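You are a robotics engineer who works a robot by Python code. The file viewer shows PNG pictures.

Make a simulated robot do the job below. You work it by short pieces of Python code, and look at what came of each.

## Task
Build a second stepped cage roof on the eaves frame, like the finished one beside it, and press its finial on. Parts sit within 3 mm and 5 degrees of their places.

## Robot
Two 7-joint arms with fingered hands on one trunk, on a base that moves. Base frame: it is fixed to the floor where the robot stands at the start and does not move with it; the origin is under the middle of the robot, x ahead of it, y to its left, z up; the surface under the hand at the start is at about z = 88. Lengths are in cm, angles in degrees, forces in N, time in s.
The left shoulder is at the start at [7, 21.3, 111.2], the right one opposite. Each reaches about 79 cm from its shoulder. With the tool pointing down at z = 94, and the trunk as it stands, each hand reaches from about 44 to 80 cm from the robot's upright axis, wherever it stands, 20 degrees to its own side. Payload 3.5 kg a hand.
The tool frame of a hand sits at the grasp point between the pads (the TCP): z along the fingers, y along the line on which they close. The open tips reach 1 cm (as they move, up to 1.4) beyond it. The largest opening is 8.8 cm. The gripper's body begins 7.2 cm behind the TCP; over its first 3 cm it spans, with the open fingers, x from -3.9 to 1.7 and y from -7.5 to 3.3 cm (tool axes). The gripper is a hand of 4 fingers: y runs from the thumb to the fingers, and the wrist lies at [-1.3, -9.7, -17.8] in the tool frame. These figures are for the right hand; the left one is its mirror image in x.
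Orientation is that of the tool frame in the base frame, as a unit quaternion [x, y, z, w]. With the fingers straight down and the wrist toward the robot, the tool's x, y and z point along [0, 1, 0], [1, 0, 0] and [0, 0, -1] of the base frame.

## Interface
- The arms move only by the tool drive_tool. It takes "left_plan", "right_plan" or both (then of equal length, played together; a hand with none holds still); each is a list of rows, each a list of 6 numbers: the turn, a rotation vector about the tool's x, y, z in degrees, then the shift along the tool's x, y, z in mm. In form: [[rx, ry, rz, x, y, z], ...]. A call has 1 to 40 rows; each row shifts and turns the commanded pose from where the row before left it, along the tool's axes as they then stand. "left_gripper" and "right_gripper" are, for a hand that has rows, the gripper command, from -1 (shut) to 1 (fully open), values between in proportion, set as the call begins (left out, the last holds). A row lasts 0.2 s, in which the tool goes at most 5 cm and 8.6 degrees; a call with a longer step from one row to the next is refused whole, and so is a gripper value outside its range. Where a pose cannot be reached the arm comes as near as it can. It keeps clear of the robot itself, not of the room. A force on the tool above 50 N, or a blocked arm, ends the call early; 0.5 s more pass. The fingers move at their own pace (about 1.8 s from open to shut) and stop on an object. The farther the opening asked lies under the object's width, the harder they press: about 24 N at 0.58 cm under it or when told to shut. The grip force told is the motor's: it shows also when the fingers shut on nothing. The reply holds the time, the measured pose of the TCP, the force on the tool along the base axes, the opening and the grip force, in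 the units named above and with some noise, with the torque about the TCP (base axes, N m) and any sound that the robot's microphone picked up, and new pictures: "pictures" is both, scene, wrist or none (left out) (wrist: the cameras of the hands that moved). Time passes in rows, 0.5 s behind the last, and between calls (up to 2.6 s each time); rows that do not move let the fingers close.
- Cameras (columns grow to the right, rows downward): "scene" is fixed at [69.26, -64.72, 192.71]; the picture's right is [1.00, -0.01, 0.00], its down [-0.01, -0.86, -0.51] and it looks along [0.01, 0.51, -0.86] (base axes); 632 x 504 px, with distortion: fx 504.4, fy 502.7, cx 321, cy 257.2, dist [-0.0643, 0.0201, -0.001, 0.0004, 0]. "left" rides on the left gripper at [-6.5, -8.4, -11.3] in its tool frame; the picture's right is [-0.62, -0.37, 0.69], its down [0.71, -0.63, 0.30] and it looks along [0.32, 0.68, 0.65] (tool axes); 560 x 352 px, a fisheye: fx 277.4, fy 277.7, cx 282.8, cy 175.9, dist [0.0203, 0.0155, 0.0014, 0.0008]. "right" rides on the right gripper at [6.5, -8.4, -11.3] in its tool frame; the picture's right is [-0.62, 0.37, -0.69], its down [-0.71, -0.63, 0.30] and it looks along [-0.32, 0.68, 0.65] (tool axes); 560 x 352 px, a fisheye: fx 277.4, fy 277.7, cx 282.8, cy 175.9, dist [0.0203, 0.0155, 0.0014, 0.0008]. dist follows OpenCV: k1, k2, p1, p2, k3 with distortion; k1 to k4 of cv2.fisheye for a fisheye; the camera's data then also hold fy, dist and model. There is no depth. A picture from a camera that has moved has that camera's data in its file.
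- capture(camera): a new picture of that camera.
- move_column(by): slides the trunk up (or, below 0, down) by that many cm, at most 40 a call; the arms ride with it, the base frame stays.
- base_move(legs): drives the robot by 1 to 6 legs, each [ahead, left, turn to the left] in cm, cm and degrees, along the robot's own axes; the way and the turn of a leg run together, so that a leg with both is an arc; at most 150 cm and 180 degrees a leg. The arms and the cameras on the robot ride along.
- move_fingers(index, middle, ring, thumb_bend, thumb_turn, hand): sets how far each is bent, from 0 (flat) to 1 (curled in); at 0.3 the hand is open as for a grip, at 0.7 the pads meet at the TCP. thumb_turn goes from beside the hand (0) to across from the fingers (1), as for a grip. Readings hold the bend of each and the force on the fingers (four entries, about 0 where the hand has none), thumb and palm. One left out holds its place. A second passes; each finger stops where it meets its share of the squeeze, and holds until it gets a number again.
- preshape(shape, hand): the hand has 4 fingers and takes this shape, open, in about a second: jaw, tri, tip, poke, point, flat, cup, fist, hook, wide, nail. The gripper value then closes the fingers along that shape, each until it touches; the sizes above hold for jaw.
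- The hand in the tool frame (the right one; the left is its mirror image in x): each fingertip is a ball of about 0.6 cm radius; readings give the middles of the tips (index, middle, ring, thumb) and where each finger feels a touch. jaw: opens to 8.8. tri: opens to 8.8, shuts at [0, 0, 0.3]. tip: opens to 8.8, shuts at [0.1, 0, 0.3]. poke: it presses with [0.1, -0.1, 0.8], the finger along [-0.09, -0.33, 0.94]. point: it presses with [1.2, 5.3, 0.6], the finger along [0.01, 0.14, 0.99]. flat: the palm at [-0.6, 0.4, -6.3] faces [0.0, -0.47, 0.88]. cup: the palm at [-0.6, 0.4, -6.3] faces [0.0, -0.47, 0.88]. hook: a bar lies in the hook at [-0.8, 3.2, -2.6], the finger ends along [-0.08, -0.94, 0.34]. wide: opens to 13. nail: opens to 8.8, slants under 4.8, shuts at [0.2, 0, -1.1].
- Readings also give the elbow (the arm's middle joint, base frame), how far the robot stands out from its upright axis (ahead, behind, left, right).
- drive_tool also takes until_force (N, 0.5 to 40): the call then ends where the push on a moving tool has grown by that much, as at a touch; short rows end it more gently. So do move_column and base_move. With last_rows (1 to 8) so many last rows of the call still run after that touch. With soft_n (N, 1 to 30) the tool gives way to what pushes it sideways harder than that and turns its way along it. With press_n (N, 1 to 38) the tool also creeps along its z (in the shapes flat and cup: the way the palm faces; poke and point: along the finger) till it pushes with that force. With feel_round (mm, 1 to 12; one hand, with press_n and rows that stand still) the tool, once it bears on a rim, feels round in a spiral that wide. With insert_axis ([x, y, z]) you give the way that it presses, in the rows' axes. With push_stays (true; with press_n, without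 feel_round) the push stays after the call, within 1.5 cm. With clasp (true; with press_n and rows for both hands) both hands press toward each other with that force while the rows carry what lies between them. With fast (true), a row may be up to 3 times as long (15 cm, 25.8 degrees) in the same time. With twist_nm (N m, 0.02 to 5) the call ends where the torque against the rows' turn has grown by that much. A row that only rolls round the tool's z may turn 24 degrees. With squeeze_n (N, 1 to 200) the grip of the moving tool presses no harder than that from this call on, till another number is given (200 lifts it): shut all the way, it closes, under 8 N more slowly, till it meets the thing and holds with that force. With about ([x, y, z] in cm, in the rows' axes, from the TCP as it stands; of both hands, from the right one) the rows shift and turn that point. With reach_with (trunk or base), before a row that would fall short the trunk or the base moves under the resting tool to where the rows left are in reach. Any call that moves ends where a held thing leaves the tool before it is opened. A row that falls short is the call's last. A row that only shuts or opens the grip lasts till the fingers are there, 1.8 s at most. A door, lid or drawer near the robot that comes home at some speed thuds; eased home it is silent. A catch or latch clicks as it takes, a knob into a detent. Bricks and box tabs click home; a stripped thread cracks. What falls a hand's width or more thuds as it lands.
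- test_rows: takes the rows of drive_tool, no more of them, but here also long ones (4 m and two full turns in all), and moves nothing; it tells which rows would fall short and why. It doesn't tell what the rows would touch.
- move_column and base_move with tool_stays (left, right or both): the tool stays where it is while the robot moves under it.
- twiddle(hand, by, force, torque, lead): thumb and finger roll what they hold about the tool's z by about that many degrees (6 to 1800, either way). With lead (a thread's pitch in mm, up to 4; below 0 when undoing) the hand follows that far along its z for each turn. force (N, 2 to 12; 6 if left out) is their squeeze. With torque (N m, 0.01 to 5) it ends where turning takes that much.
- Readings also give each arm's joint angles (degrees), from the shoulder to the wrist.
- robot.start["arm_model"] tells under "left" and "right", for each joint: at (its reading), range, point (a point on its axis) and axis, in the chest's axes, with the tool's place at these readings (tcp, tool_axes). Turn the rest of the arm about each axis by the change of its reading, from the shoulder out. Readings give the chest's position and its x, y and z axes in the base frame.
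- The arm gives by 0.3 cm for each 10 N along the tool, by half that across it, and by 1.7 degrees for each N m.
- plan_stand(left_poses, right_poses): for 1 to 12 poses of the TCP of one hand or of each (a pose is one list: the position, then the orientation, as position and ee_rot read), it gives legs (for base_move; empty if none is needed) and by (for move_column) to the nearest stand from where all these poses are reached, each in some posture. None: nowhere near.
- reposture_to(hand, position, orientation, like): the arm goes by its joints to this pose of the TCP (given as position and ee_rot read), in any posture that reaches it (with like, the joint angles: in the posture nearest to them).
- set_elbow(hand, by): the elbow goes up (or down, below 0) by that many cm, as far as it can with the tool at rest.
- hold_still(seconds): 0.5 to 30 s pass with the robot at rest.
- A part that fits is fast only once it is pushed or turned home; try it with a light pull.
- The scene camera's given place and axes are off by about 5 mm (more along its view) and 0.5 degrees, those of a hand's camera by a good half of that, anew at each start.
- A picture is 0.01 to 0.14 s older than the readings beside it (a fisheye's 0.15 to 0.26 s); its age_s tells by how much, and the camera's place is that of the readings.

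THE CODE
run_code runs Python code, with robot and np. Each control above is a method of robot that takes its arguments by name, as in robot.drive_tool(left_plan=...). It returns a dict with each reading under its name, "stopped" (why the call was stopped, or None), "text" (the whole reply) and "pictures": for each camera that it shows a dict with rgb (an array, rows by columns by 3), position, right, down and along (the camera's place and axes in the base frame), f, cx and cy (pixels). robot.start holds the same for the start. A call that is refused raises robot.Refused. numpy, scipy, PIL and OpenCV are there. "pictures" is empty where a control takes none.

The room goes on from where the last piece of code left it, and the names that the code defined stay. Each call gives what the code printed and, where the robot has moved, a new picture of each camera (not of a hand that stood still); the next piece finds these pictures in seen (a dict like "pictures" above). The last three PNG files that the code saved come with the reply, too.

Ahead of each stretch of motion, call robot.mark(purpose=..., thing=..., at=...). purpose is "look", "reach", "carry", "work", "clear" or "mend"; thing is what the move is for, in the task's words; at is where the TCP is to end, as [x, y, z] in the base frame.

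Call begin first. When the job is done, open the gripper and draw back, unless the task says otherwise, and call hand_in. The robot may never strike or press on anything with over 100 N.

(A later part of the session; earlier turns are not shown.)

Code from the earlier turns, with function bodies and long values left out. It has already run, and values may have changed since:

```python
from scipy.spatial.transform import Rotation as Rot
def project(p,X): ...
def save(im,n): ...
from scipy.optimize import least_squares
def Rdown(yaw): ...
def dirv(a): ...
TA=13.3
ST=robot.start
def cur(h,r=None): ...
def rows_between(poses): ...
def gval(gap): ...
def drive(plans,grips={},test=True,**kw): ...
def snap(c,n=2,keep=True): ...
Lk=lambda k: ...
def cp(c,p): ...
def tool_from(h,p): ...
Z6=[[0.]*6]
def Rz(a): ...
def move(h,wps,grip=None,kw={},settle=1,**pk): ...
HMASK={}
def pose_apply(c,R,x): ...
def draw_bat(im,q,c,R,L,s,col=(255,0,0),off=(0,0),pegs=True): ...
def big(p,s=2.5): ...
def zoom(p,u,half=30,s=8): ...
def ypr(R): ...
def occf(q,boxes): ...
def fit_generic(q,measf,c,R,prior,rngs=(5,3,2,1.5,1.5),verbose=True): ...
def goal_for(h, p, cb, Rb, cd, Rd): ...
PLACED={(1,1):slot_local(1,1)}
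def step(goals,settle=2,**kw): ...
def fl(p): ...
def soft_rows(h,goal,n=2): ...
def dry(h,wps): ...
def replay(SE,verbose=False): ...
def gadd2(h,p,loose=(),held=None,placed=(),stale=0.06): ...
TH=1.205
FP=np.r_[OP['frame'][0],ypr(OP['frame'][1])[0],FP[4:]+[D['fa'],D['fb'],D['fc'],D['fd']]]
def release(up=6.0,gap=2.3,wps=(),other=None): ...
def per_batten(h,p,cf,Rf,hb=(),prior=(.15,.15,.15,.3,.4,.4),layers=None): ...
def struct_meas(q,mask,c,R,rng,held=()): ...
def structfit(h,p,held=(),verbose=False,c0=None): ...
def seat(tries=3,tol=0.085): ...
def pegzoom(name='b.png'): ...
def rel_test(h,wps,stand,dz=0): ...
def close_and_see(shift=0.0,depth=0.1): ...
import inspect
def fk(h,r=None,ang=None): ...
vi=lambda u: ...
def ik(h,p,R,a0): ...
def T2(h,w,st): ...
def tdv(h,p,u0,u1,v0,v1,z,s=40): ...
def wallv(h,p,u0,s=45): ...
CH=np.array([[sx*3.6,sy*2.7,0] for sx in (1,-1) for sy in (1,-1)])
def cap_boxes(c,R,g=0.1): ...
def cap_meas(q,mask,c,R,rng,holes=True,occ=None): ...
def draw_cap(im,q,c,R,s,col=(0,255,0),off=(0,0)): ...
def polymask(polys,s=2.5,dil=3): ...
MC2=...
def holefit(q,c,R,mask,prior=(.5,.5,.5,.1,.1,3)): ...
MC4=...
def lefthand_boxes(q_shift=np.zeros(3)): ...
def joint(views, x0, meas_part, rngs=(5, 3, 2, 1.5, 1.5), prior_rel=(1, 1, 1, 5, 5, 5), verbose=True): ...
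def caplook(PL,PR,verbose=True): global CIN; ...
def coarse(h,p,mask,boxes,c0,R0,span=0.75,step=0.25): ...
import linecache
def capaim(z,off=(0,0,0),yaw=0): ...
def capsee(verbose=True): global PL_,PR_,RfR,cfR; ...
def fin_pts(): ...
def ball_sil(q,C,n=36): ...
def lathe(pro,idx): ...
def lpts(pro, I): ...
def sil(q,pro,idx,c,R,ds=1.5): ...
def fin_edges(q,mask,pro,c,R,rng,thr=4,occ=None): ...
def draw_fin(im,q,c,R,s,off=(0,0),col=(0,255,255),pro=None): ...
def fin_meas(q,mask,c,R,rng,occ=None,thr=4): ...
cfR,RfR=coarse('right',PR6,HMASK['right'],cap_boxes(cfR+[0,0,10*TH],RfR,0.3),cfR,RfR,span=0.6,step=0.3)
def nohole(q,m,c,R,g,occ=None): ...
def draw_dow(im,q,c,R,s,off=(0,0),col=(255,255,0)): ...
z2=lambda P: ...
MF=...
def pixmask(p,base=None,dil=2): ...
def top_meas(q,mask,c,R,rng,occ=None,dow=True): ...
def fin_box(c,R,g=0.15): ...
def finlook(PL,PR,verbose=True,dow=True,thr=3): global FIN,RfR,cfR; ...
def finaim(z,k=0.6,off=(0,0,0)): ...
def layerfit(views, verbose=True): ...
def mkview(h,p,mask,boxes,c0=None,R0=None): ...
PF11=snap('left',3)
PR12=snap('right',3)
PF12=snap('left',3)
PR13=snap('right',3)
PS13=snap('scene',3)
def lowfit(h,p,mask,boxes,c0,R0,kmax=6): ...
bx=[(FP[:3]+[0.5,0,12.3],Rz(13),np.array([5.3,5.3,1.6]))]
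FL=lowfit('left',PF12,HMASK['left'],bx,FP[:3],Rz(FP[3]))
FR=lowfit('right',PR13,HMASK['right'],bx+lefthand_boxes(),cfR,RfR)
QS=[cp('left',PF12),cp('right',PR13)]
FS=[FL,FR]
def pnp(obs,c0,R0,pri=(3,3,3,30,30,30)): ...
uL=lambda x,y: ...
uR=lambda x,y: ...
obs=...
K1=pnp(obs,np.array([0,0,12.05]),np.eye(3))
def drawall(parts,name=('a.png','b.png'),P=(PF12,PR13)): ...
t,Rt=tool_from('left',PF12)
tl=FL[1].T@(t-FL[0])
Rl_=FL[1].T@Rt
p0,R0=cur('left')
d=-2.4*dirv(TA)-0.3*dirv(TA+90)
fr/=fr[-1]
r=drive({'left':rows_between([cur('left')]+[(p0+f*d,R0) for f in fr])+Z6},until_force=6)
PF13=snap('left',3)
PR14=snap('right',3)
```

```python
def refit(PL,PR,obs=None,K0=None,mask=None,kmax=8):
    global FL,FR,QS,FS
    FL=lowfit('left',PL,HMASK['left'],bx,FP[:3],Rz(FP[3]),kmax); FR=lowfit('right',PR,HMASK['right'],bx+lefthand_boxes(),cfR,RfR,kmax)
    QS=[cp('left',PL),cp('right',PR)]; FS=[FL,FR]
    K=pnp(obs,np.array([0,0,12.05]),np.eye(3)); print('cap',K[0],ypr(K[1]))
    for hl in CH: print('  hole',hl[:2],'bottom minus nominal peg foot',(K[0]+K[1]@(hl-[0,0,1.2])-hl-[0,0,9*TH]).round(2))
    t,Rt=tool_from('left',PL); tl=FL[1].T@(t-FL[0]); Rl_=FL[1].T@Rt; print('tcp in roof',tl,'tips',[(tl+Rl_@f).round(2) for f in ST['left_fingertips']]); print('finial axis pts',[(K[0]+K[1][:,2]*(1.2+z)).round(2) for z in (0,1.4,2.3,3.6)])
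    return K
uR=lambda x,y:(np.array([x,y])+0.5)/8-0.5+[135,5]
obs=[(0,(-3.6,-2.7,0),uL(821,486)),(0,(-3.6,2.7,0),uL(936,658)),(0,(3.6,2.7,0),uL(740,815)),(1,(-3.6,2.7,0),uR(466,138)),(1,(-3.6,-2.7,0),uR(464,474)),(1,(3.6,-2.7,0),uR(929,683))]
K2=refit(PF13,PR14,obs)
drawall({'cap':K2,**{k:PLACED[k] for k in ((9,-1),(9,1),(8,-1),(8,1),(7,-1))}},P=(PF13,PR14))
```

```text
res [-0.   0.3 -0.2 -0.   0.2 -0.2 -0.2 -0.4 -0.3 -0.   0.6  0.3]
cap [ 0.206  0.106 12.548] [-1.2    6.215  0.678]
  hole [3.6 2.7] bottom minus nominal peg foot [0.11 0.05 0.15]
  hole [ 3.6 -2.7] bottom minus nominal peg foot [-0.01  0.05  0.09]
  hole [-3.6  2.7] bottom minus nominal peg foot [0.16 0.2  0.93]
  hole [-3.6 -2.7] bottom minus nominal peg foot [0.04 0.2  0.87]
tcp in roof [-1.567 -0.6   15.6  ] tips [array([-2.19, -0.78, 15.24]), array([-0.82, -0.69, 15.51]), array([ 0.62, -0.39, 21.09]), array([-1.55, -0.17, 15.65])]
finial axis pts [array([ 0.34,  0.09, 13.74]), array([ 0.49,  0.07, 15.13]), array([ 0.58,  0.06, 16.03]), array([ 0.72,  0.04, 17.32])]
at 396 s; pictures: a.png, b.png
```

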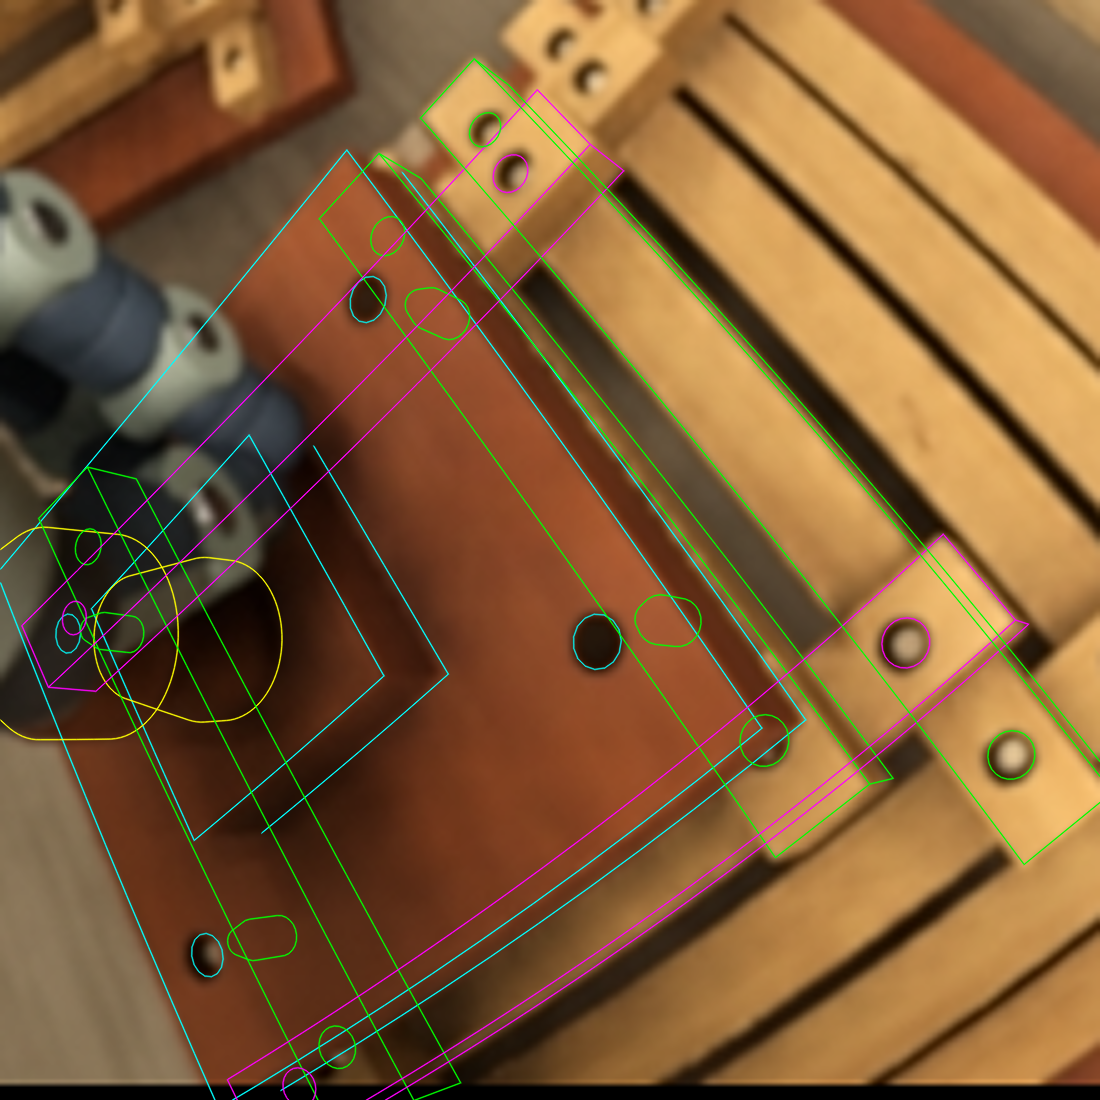

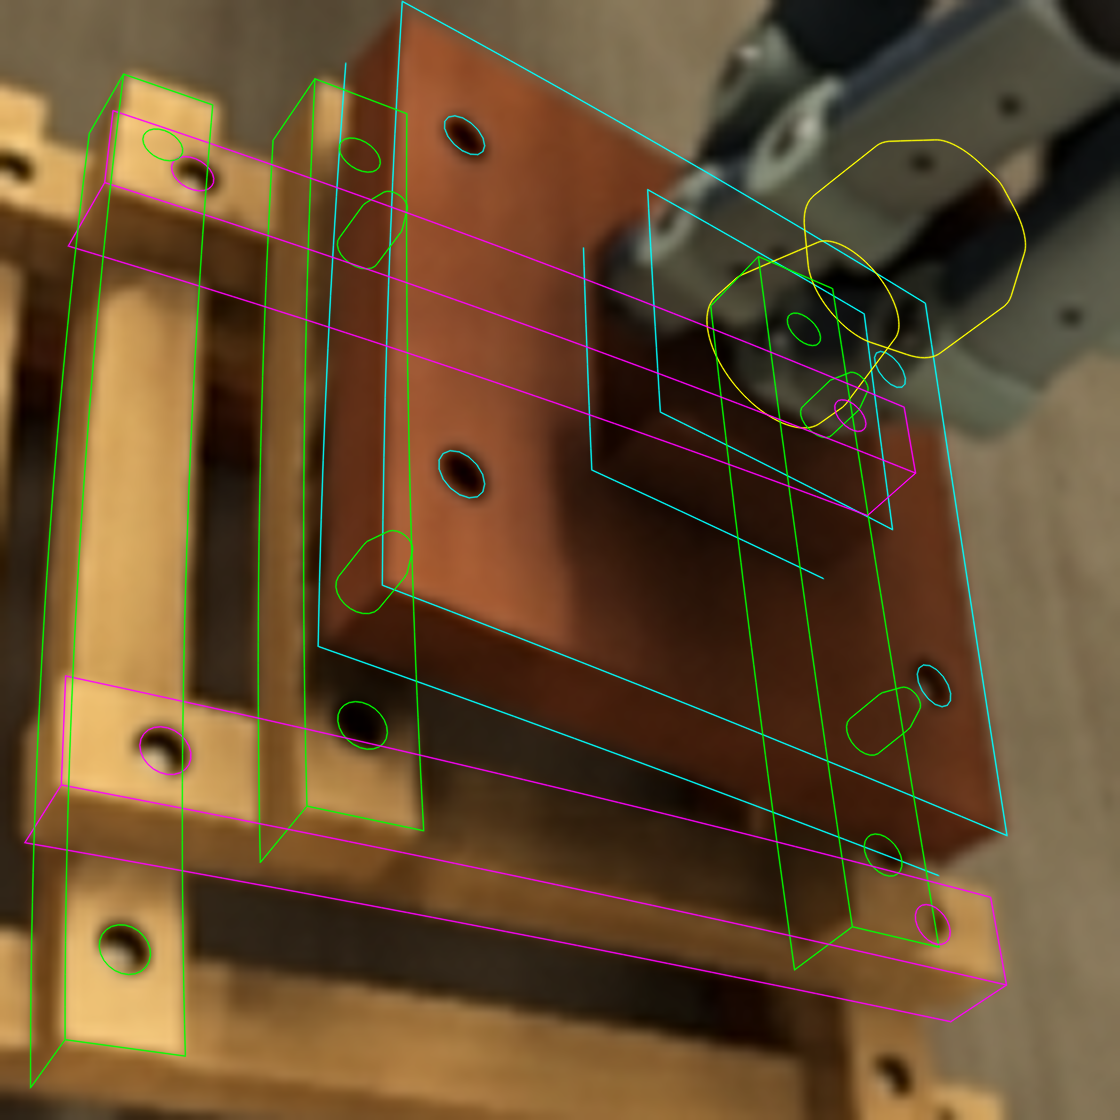

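```python
src=inspect.getsource(layerfit).replace('def layerfit(views,verbose=True):','def layerfit(views,verbose=True,usecap=True):').replace("        data.append(","        if not usecap: mc=[a[:0] for a in mc]\n        data.append(")
linecache.cache['lf2']=(len(src),None,src.splitlines(True),'lf2'); exec(compile(src,'lf2','exec'),globals())
VL=('left',PF13,HMASK['left']|MF,bx,*FL); VR=('right',PR14,HMASK['right'],bx+lefthand_boxes(),*FR)
layerfit([VL,VR],usecap=False)
per_batten('right',PR14,*FR,hb=bx+lefthand_boxes())
```

```text
u   [0.05 0.09 0.11 0.11 0.13 0.19 0.17 0.18 0.15 0.15] 
v   [0.05 0.1  0.11 0.13 0.16 0.19 0.19 0.18 0.2  0.2 ] 
yaw [-0.07 -0.02 -0.   -0.   -0.01  0.03 -0.17 -0.46 -0.43 -0.43] pitch -0.0067 sd top [0.06  0.059 0.407] [[41, 49, 27, 51, 50, 76, 37, 34, 12, 2], [100, 59, 72, 56, 75, 52, 67, 65, 29, 5]]
   frame poses [(array([ 0.054, -0.203,  0.075]), array([13.065,  0.141, -0.036])), (array([0.194, 0.177, 0.002]), array([13.01 , -0.113,  0.121]))]
(1, 1) k0:n3 -0.35 k1:n5 0.08 k3:n5 -0.10
(1, -1) k0:n53 -0.03 k1:n53 -0.31 k3:n10 0.07
(2, -1) k0:n46 -0.02 k1:n38 -0.02 k3:n5 -0.51
(2, 1) k0:n2 0.15 k1:n4 -0.20 k3:n5 -0.53
(3, -1) k0:n43 0.14 k1:n43 -0.28 k3:n10 0.10
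(3, 1) k0:n4 -0.08 k1:n5 -0.06 k3:n3 -0.47
(4, -1) k0:n38 0.02 k1:n31 -0.15 k3:n10 -0.20
(4, 1) k0:n3 -0.63 k1:n4 -0.12 k3:n5 -0.71
(5, 1) k0:n4 -0.38 k1:n6 0.04 k3:n5 -0.49
(5, -1) k0:n33 0.24 k1:n33 -0.42 k3:n10 -0.05 k8:n9 -0.16
(6, -1) k0:n29 0.23 k1:n28 -0.26 k3:n10 -0.29 k8:n10 0.01
(6, 1) k0:n5 -0.05 k1:n4 -0.13 k3:n5 -0.76
(7, 1) k0:n4 -0.48 k1:n6 0.08 k3:n5 -0.75
(7, -1) k0:n23 0.26 k1:n23 -0.43 k3:n10 -0.10 k8:n11 -0.03
(8, -1) k0:n4 -0.39 k1:n8 -0.09 k3:n6 0.39 k8:n12 0.25
(8, 1) k0:n1 -0.23 k1:n4 -0.05 k3:n5 -0.92
at 396 s; pictures: none, as the robot has not moved
```

```python
def roof_goal(PL,F,tl,Rl):
    # tool pose given in the roof frame -> goal in the readings' terms
    t,Rt=tool_from('left',PL); pc,Rc=cur('left'); Rw=F[1]@Rl
    return pc+(F[0]+F[1]@tl-t), Rw@Rt.T@Rc
Rtool=Rdown(-90)
gp=lambda z:roof_goal(PF13,FL,K2[0]+K2[1]@[0.45,0,z],K2[1]@Rtool)
p0,R0=cur('left')
robot.mark(purpose='mend',thing='cap plate: grip its block to seat it again',at=fl(gp(1.42)[0]))
drive({'left':rows_between([cur('left'),(p0+[0,0,0.3]-0.15*dirv(TA),R0),(p0+[0,0,0.7]-0.2*dirv(TA),R0)])+Z6*3},{'left':gval(5.0)},test=False)
if ST['left_finger_gap']>4.3:
    r=move('left',[gp(3.9),gp(1.45)],vl=0.8,va=2.5,endslow=0.3,ramp=2,rad=0.7,settle=1,kw=dict(until_force=3))
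PF14=snap('left',3); PR15=snap('right',3); print(ST['left_fingertips'])
save(big(PF14),'a.png'); save(zoom(PR15,(205,75),70,8)[0],'b.png')
```

```text
left t 397.4 p [ 58.81  -4.38 106.29] uv [ 56.225 -17.792] yaw -77.15 tilt [ 0.635 -1.542] F [-0.7, 0.0, -0.3] T [0.0, 0.0, 0.01] gap 4.96 grip 0.0 ff [0.1, 0.1, 0.0, 0.0, 0.0, 0.0] stop None
left t 400.0 p [ 60.9   -3.33 104.65] uv [ 58.501 -17.251] yaw -78.39 tilt [ 0.137 -7.017] F [-0.6, 0.5, 0.2] T [0.0, -0.01, -0.01] gap 4.93 grip 0.1 ff [0.0, 0.0, 0.0, 0.1, 0.1, 0.0] stop None
[[-0.82, 3.22, 0.4], [0.72, 3.13, 0.42], [2.11, -0.61, -4.76], [-0.07, -3.16, 0.33]]
at 400 s; pictures: scene, left, a.png, b.png
```

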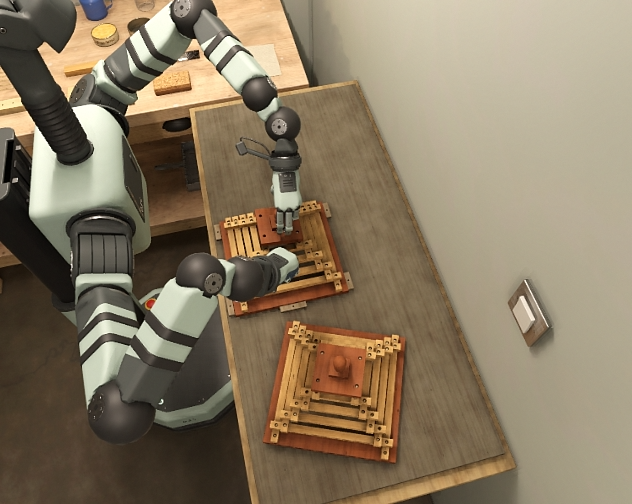

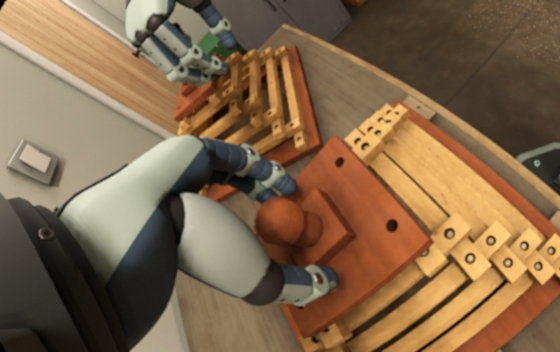

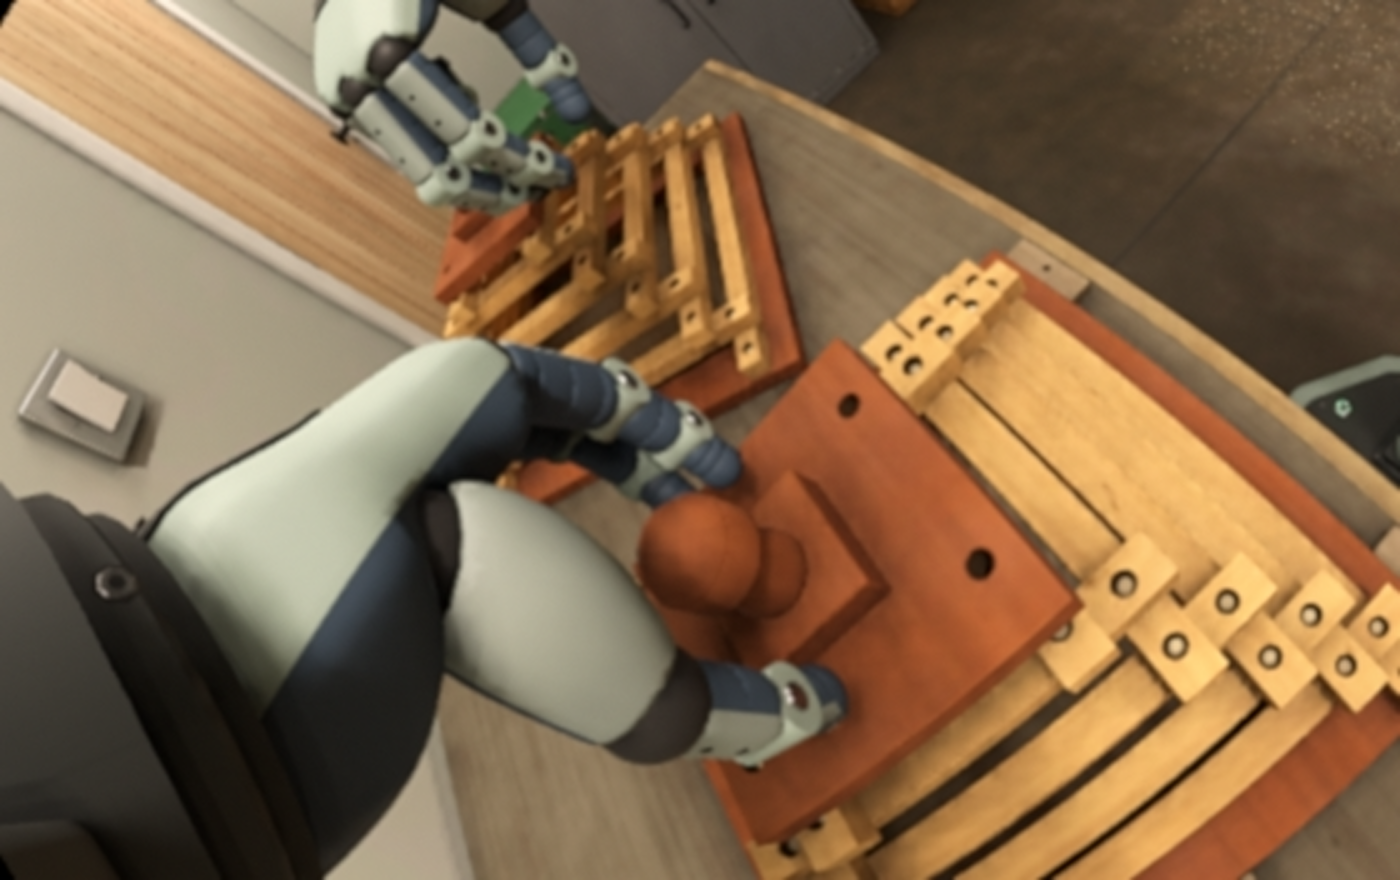

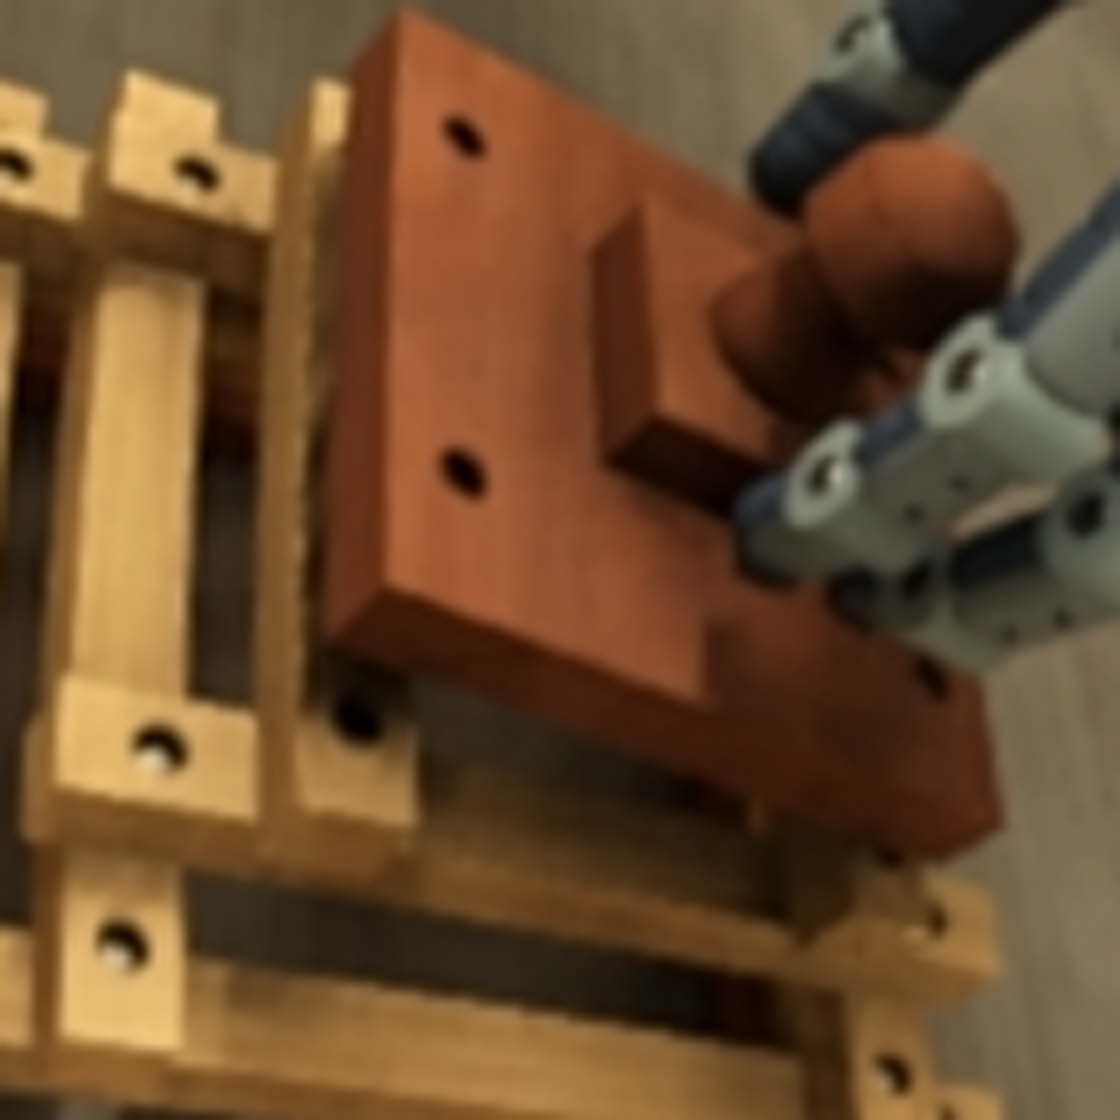

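```python
def capsee2(PL,PR,K0,maskL,verbose=True):
    global FL,FR,QS,FS
    b2=cap_boxes(FP[:3]+Rz(FP[3])@K0[0],Rz(FP[3])@K0[1],0.5)
    FL=lowfit('left',PL,HMASK['left']|maskL,b2,FP[:3],Rz(FP[3]),8); FR=lowfit('right',PR,HMASK['right'],b2+lefthand_boxes(),cfR,RfR,8)
    def cm(q,mask,c,R,g,occ=None):
        o2=occf(q,fin_box(c+R[:,2]*1.2,R,0.3)); return cap_meas(q,mask,c,R,g,False,lambda X:o2(X)|(occ(X) if occ else False))
    rel,ps=joint([('left',PL,maskL,[],*FL),('right',PR,HMASK['right']|pixmask(PR,dil=1),[],*FR)],K0,cm,rngs=(6,4,3,2,1.5,1.5),verbose=verbose)
    FL,FR=ps[0][:2],ps[1][:2]; QS=[cp('left',PL),cp('right',PR)]; FS=[FL,FR]
    print('cap',rel[0],ypr(rel[1]),'holes',[(rel[0]+rel[1]@(hl-[0,0,1.2])-hl-[0,0,9*TH]).round(2).tolist() for hl in CH])
    t,Rt=tool_from('left',PL); print('tcp in cap',ps[0][3].T@(t-ps[0][2]),'tool in cap',ypr(ps[0][3].T@Rt@Rtool.T))
    drawall({'cap':rel,**{k:PLACED[k] for k in ((9,-1),(8,-1),(8,1))}},P=(PL,PR)); return rel,ps
K3,ps=capsee2(PF14,PR15,K2,MC2)
```

```text
k0:n170 0.02/0.19 k1:n44 -0.02/0.18 k3:n70 -0.02/0.24 k7:n41 0.34/0.34 k8:n102 -0.41/0.43
    k0:n10 0.07/0.22 k1:n28 0.06/0.12 k3:n19 0.01/0.23
    k0:n277 0.05/0.19 k1:n148 -0.12/0.19 k3:n81 -0.10/0.23 k7:n99 0.18/0.45 k8:n42 -0.02/0.22
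    k0:n23 -0.04/0.08 k1:n38 -0.06/0.12 k3:n17 0.01/0.19
   scale -0.004936388294082266 sd rel [0.009 0.007 0.01  0.089 0.133 0.075]
cap [ 0.213  0.093 12.518] [-1.267  6.789 -0.112] holes [[0.1, 0.01, 0.05], [-0.01, 0.02, 0.06], [0.16, 0.17, 0.9], [0.04, 0.17, 0.91]]
tcp in cap [ 0.201 -0.023  2.271] tool in cap [ 0.067 -0.721  0.754]
at 400 s; pictures: a.png, b.png
```

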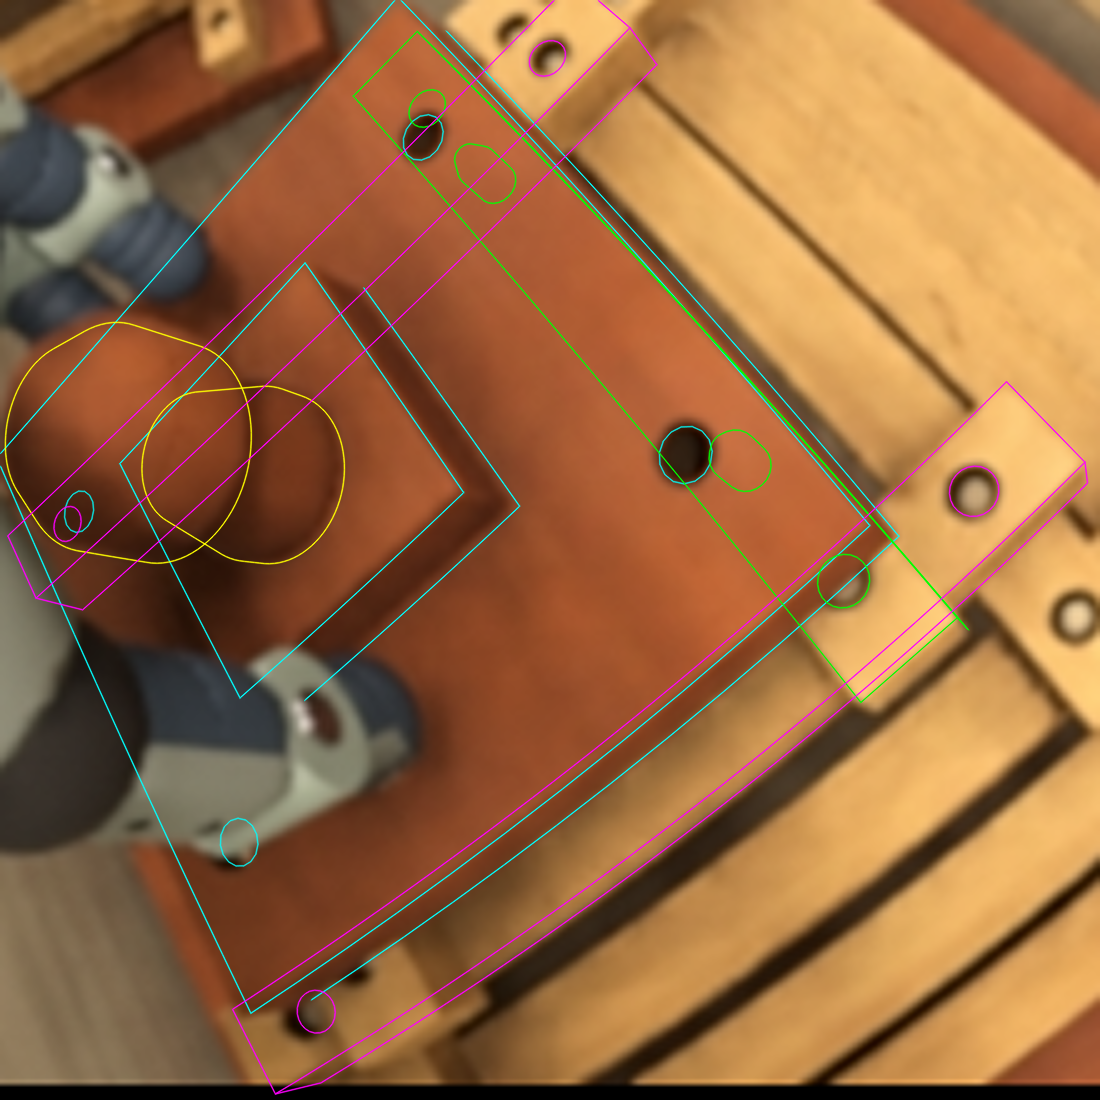

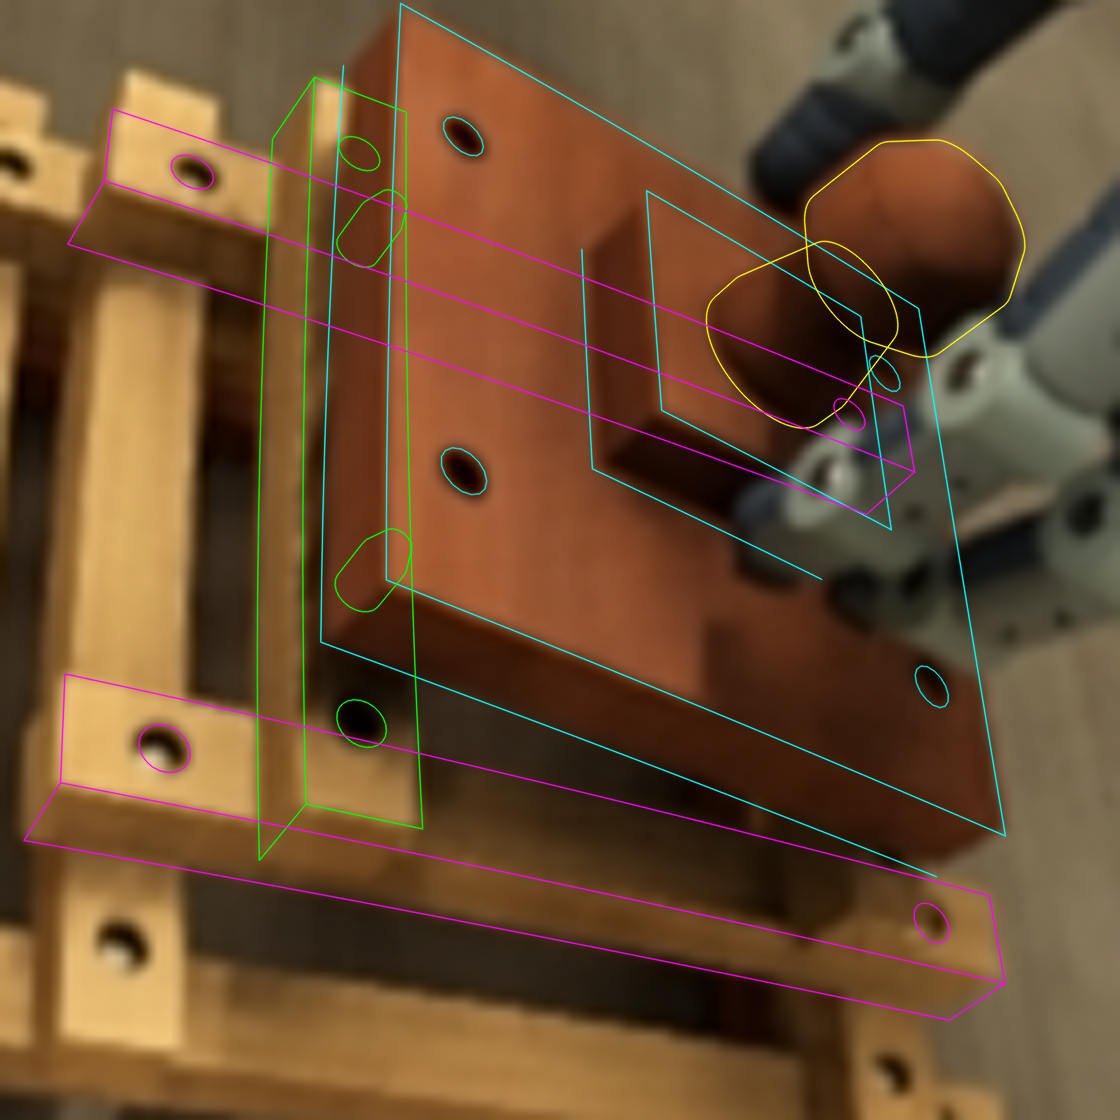

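```python
goal=roof_goal(PF14,FL,K3[0]+K3[1]@[0.4,-0.03,1.45],K3[1]@Rtool)
r=step(soft_rows('left',goal,3),settle=0,until_force=3)
if not r['stopped']:
    drive({'left':Z6*3},{'left':-1},squeeze_n=8,test=False); print(ST['left_fingertips'],ST.get('left_touch'))
PF15=snap('left',3); PR16=snap('right',3)
K4,ps=capsee2(PF15,PR16,K3,MC2|MC4)
```

```text
left t 401.0 p [ 61.03  -3.37 103.78] uv [ 58.618 -17.32 ] yaw -78.20 tilt [-0.808 -7.811] F [1.3, 0.0, 1.8] T [-0.02, 0.01, 0.03] gap 4.93 grip 0.0 ff [0.1, 1.4, 0.0, 0.0, 0.3, 0.1] stop None
left t 402.1 p [ 61.04  -3.42 103.82] uv [ 58.616 -17.371] yaw -78.21 tilt [-0.694 -7.8  ] F [0.8, 0.2, 3.0] T [0.06, -0.02, -0.01] gap 3.04 grip 5.0 ff [0.8, 1.5, 0.0, 0.0, 3.4, 0.1] stop None
[[-0.81, 2.15, 0.4], [0.68, 2.12, 0.4], [2.11, -0.61, -4.76], [0.01, -2.48, 0.31]] [[-0.77, 1.64, 0.37], [0.84, 1.82, 0.72], None, [-0.21, -2.5, 0.73]]
    k0:n154 0.04/0.19 k1:n49 0.04/0.15 k3:n65 -0.03/0.21 k7:n40 0.28/0.28 k8:n97 -0.37/0.42
    k0:n9 0.04/0.06 k1:n26 0.01/0.09 k3:n17 0.04/0.27
    k0:n278 0.05/0.21 k1:n150 -0.07/0.18 k3:n80 -0.10/0.25 k7:n101 0.08/0.35 k8:n46 0.03/0.20
    k0:n24 -0.03/0.10 k1:n40 -0.05/0.11 k3:n16 0.14/0.16
   scale -0.00551658269018832 sd rel [0.009 0.007 0.01  0.09  0.122 0.072]
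cap [ 0.195  0.088 12.532] [-1.401  6.804 -0.129] holes [[0.09, 0.0, 0.06], [-0.04, 0.0, 0.08], [0.14, 0.18, 0.92], [0.01, 0.18, 0.93]]
tcp in cap [ 0.399 -0.045  1.399] tool in cap [0.079 0.079 0.031]
at 402 s; pictures: scene, left, a.png, b.png
```

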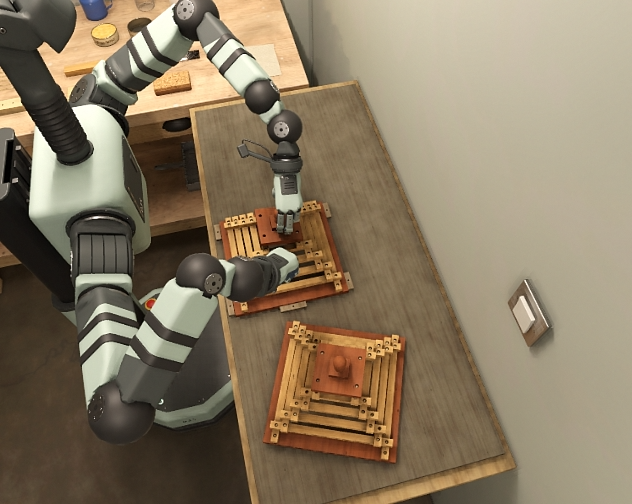

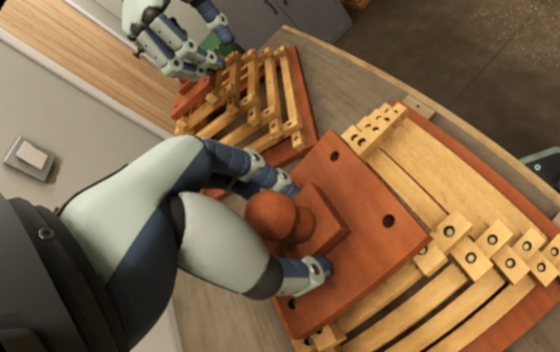

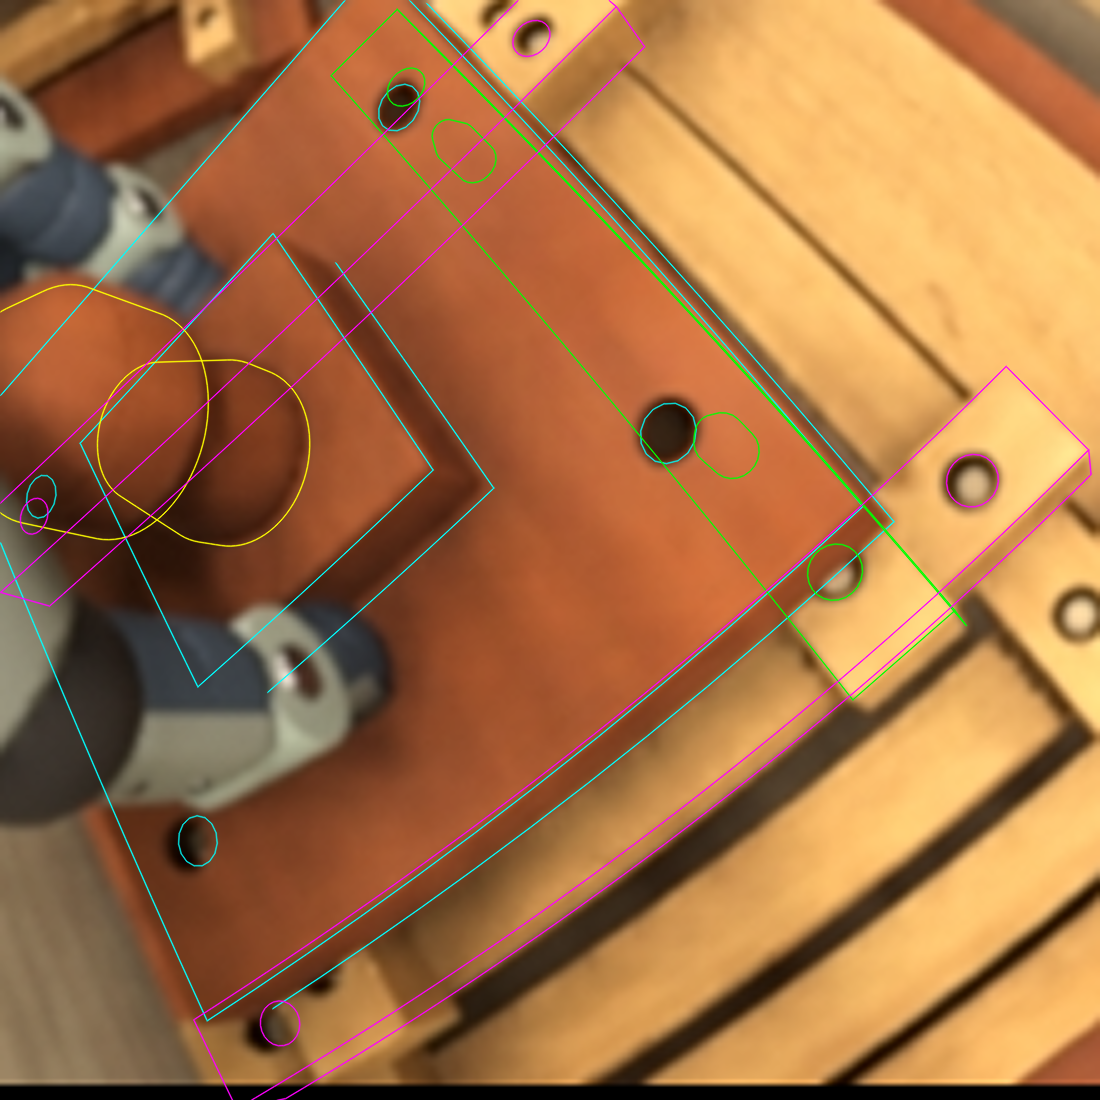

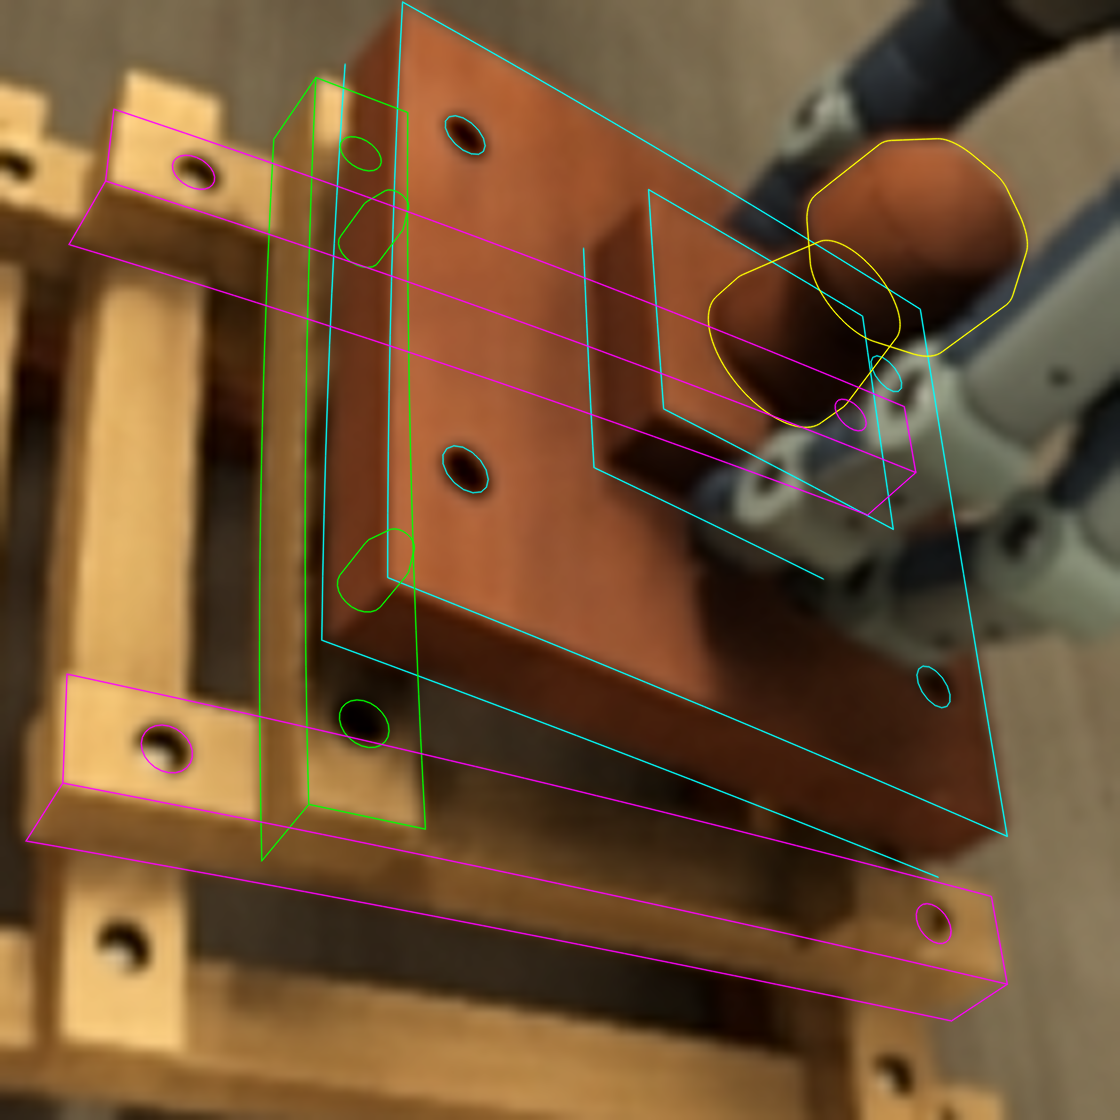

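```python
def cap_goal(PL,ps,cl,Rl):
    cf,Rf,c,R=ps[0]; return goal_for('left',PL,c,R,cf+Rf@cl,Rf@Rl)
def cap_about(far,yaw,pitch):
    R=Rot.from_euler('ZYX',[yaw,pitch,0],degrees=True).as_matrix(); return np.array([3.6,0,9*TH])+far-R@[3.6,0,-1.2],R
p0,R0=cur('left'); up=np.array([0,0,0.1])
g1_=cap_goal(PF15,ps,*cap_about(np.array([0.02,0,0.07+0.1]),-0.2,6.8))
rows=rows_between([cur('left'),(p0+up,R0),(p0+up,R0),(p0+up,R0)]+[( (p0+up+g1_[0])/2,R0@Rot.from_rotvec(Rot.from_matrix(R0.T@g1_[1]).as_rotvec()/2).as_matrix()),g1_])+Z6
r=drive({'left':rows},until_force=6); print(ST['left_fingertips'])
PF16=snap('left',3); PR17=snap('right',3)
K5,ps=capsee2(PF16,PR17,K4,MC2|MC4)
```

```text
left t 403.8 p [ 61.05  -3.42 103.83] uv [ 58.626 -17.373] yaw -77.32 tilt [-0.392 -7.886] F [-0.4, -0.5, -0.5] T [0.01, 0.02, 0.03] gap 3.11 grip 8.2 ff [4.4, 3.1, 0.0, 0.0, 7.1, 0.1] stop None
[[-0.78, 2.02, 0.48], [0.65, 2.04, 0.33], [2.09, -0.36, -5.5], [0.01, -2.4, 0.19]]
    k0:n159 -0.00/0.23 k1:n48 0.06/0.14 k3:n69 -0.04/0.17 k7:n40 0.30/0.31 k8:n101 -0.41/0.42
    k0:n10 0.07/0.25 k1:n26 0.02/0.13 k3:n16 0.07/0.15
    k0:n277 0.01/0.20 k1:n149 -0.07/0.18 k3:n80 -0.10/0.17 k7:n99 0.03/0.33 k8:n45 0.06/0.20
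    k0:n24 -0.06/0.12 k1:n39 -0.07/0.10 k3:n16 0.11/0.13
   scale -0.004634562663481931 sd rel [0.008 0.007 0.009 0.091 0.126 0.075]
cap [ 0.159  0.068 12.572] [-1.03   6.779 -0.377] holes [[0.04, -0.0, 0.09], [-0.06, -0.0, 0.13], [0.09, 0.13, 0.94], [-0.0, 0.13, 0.98]]
tcp in cap [ 0.4   -0.1    1.381] tool in cap [0.708 0.208 0.391]
at 404 s; pictures: scene, a.png, b.png
```

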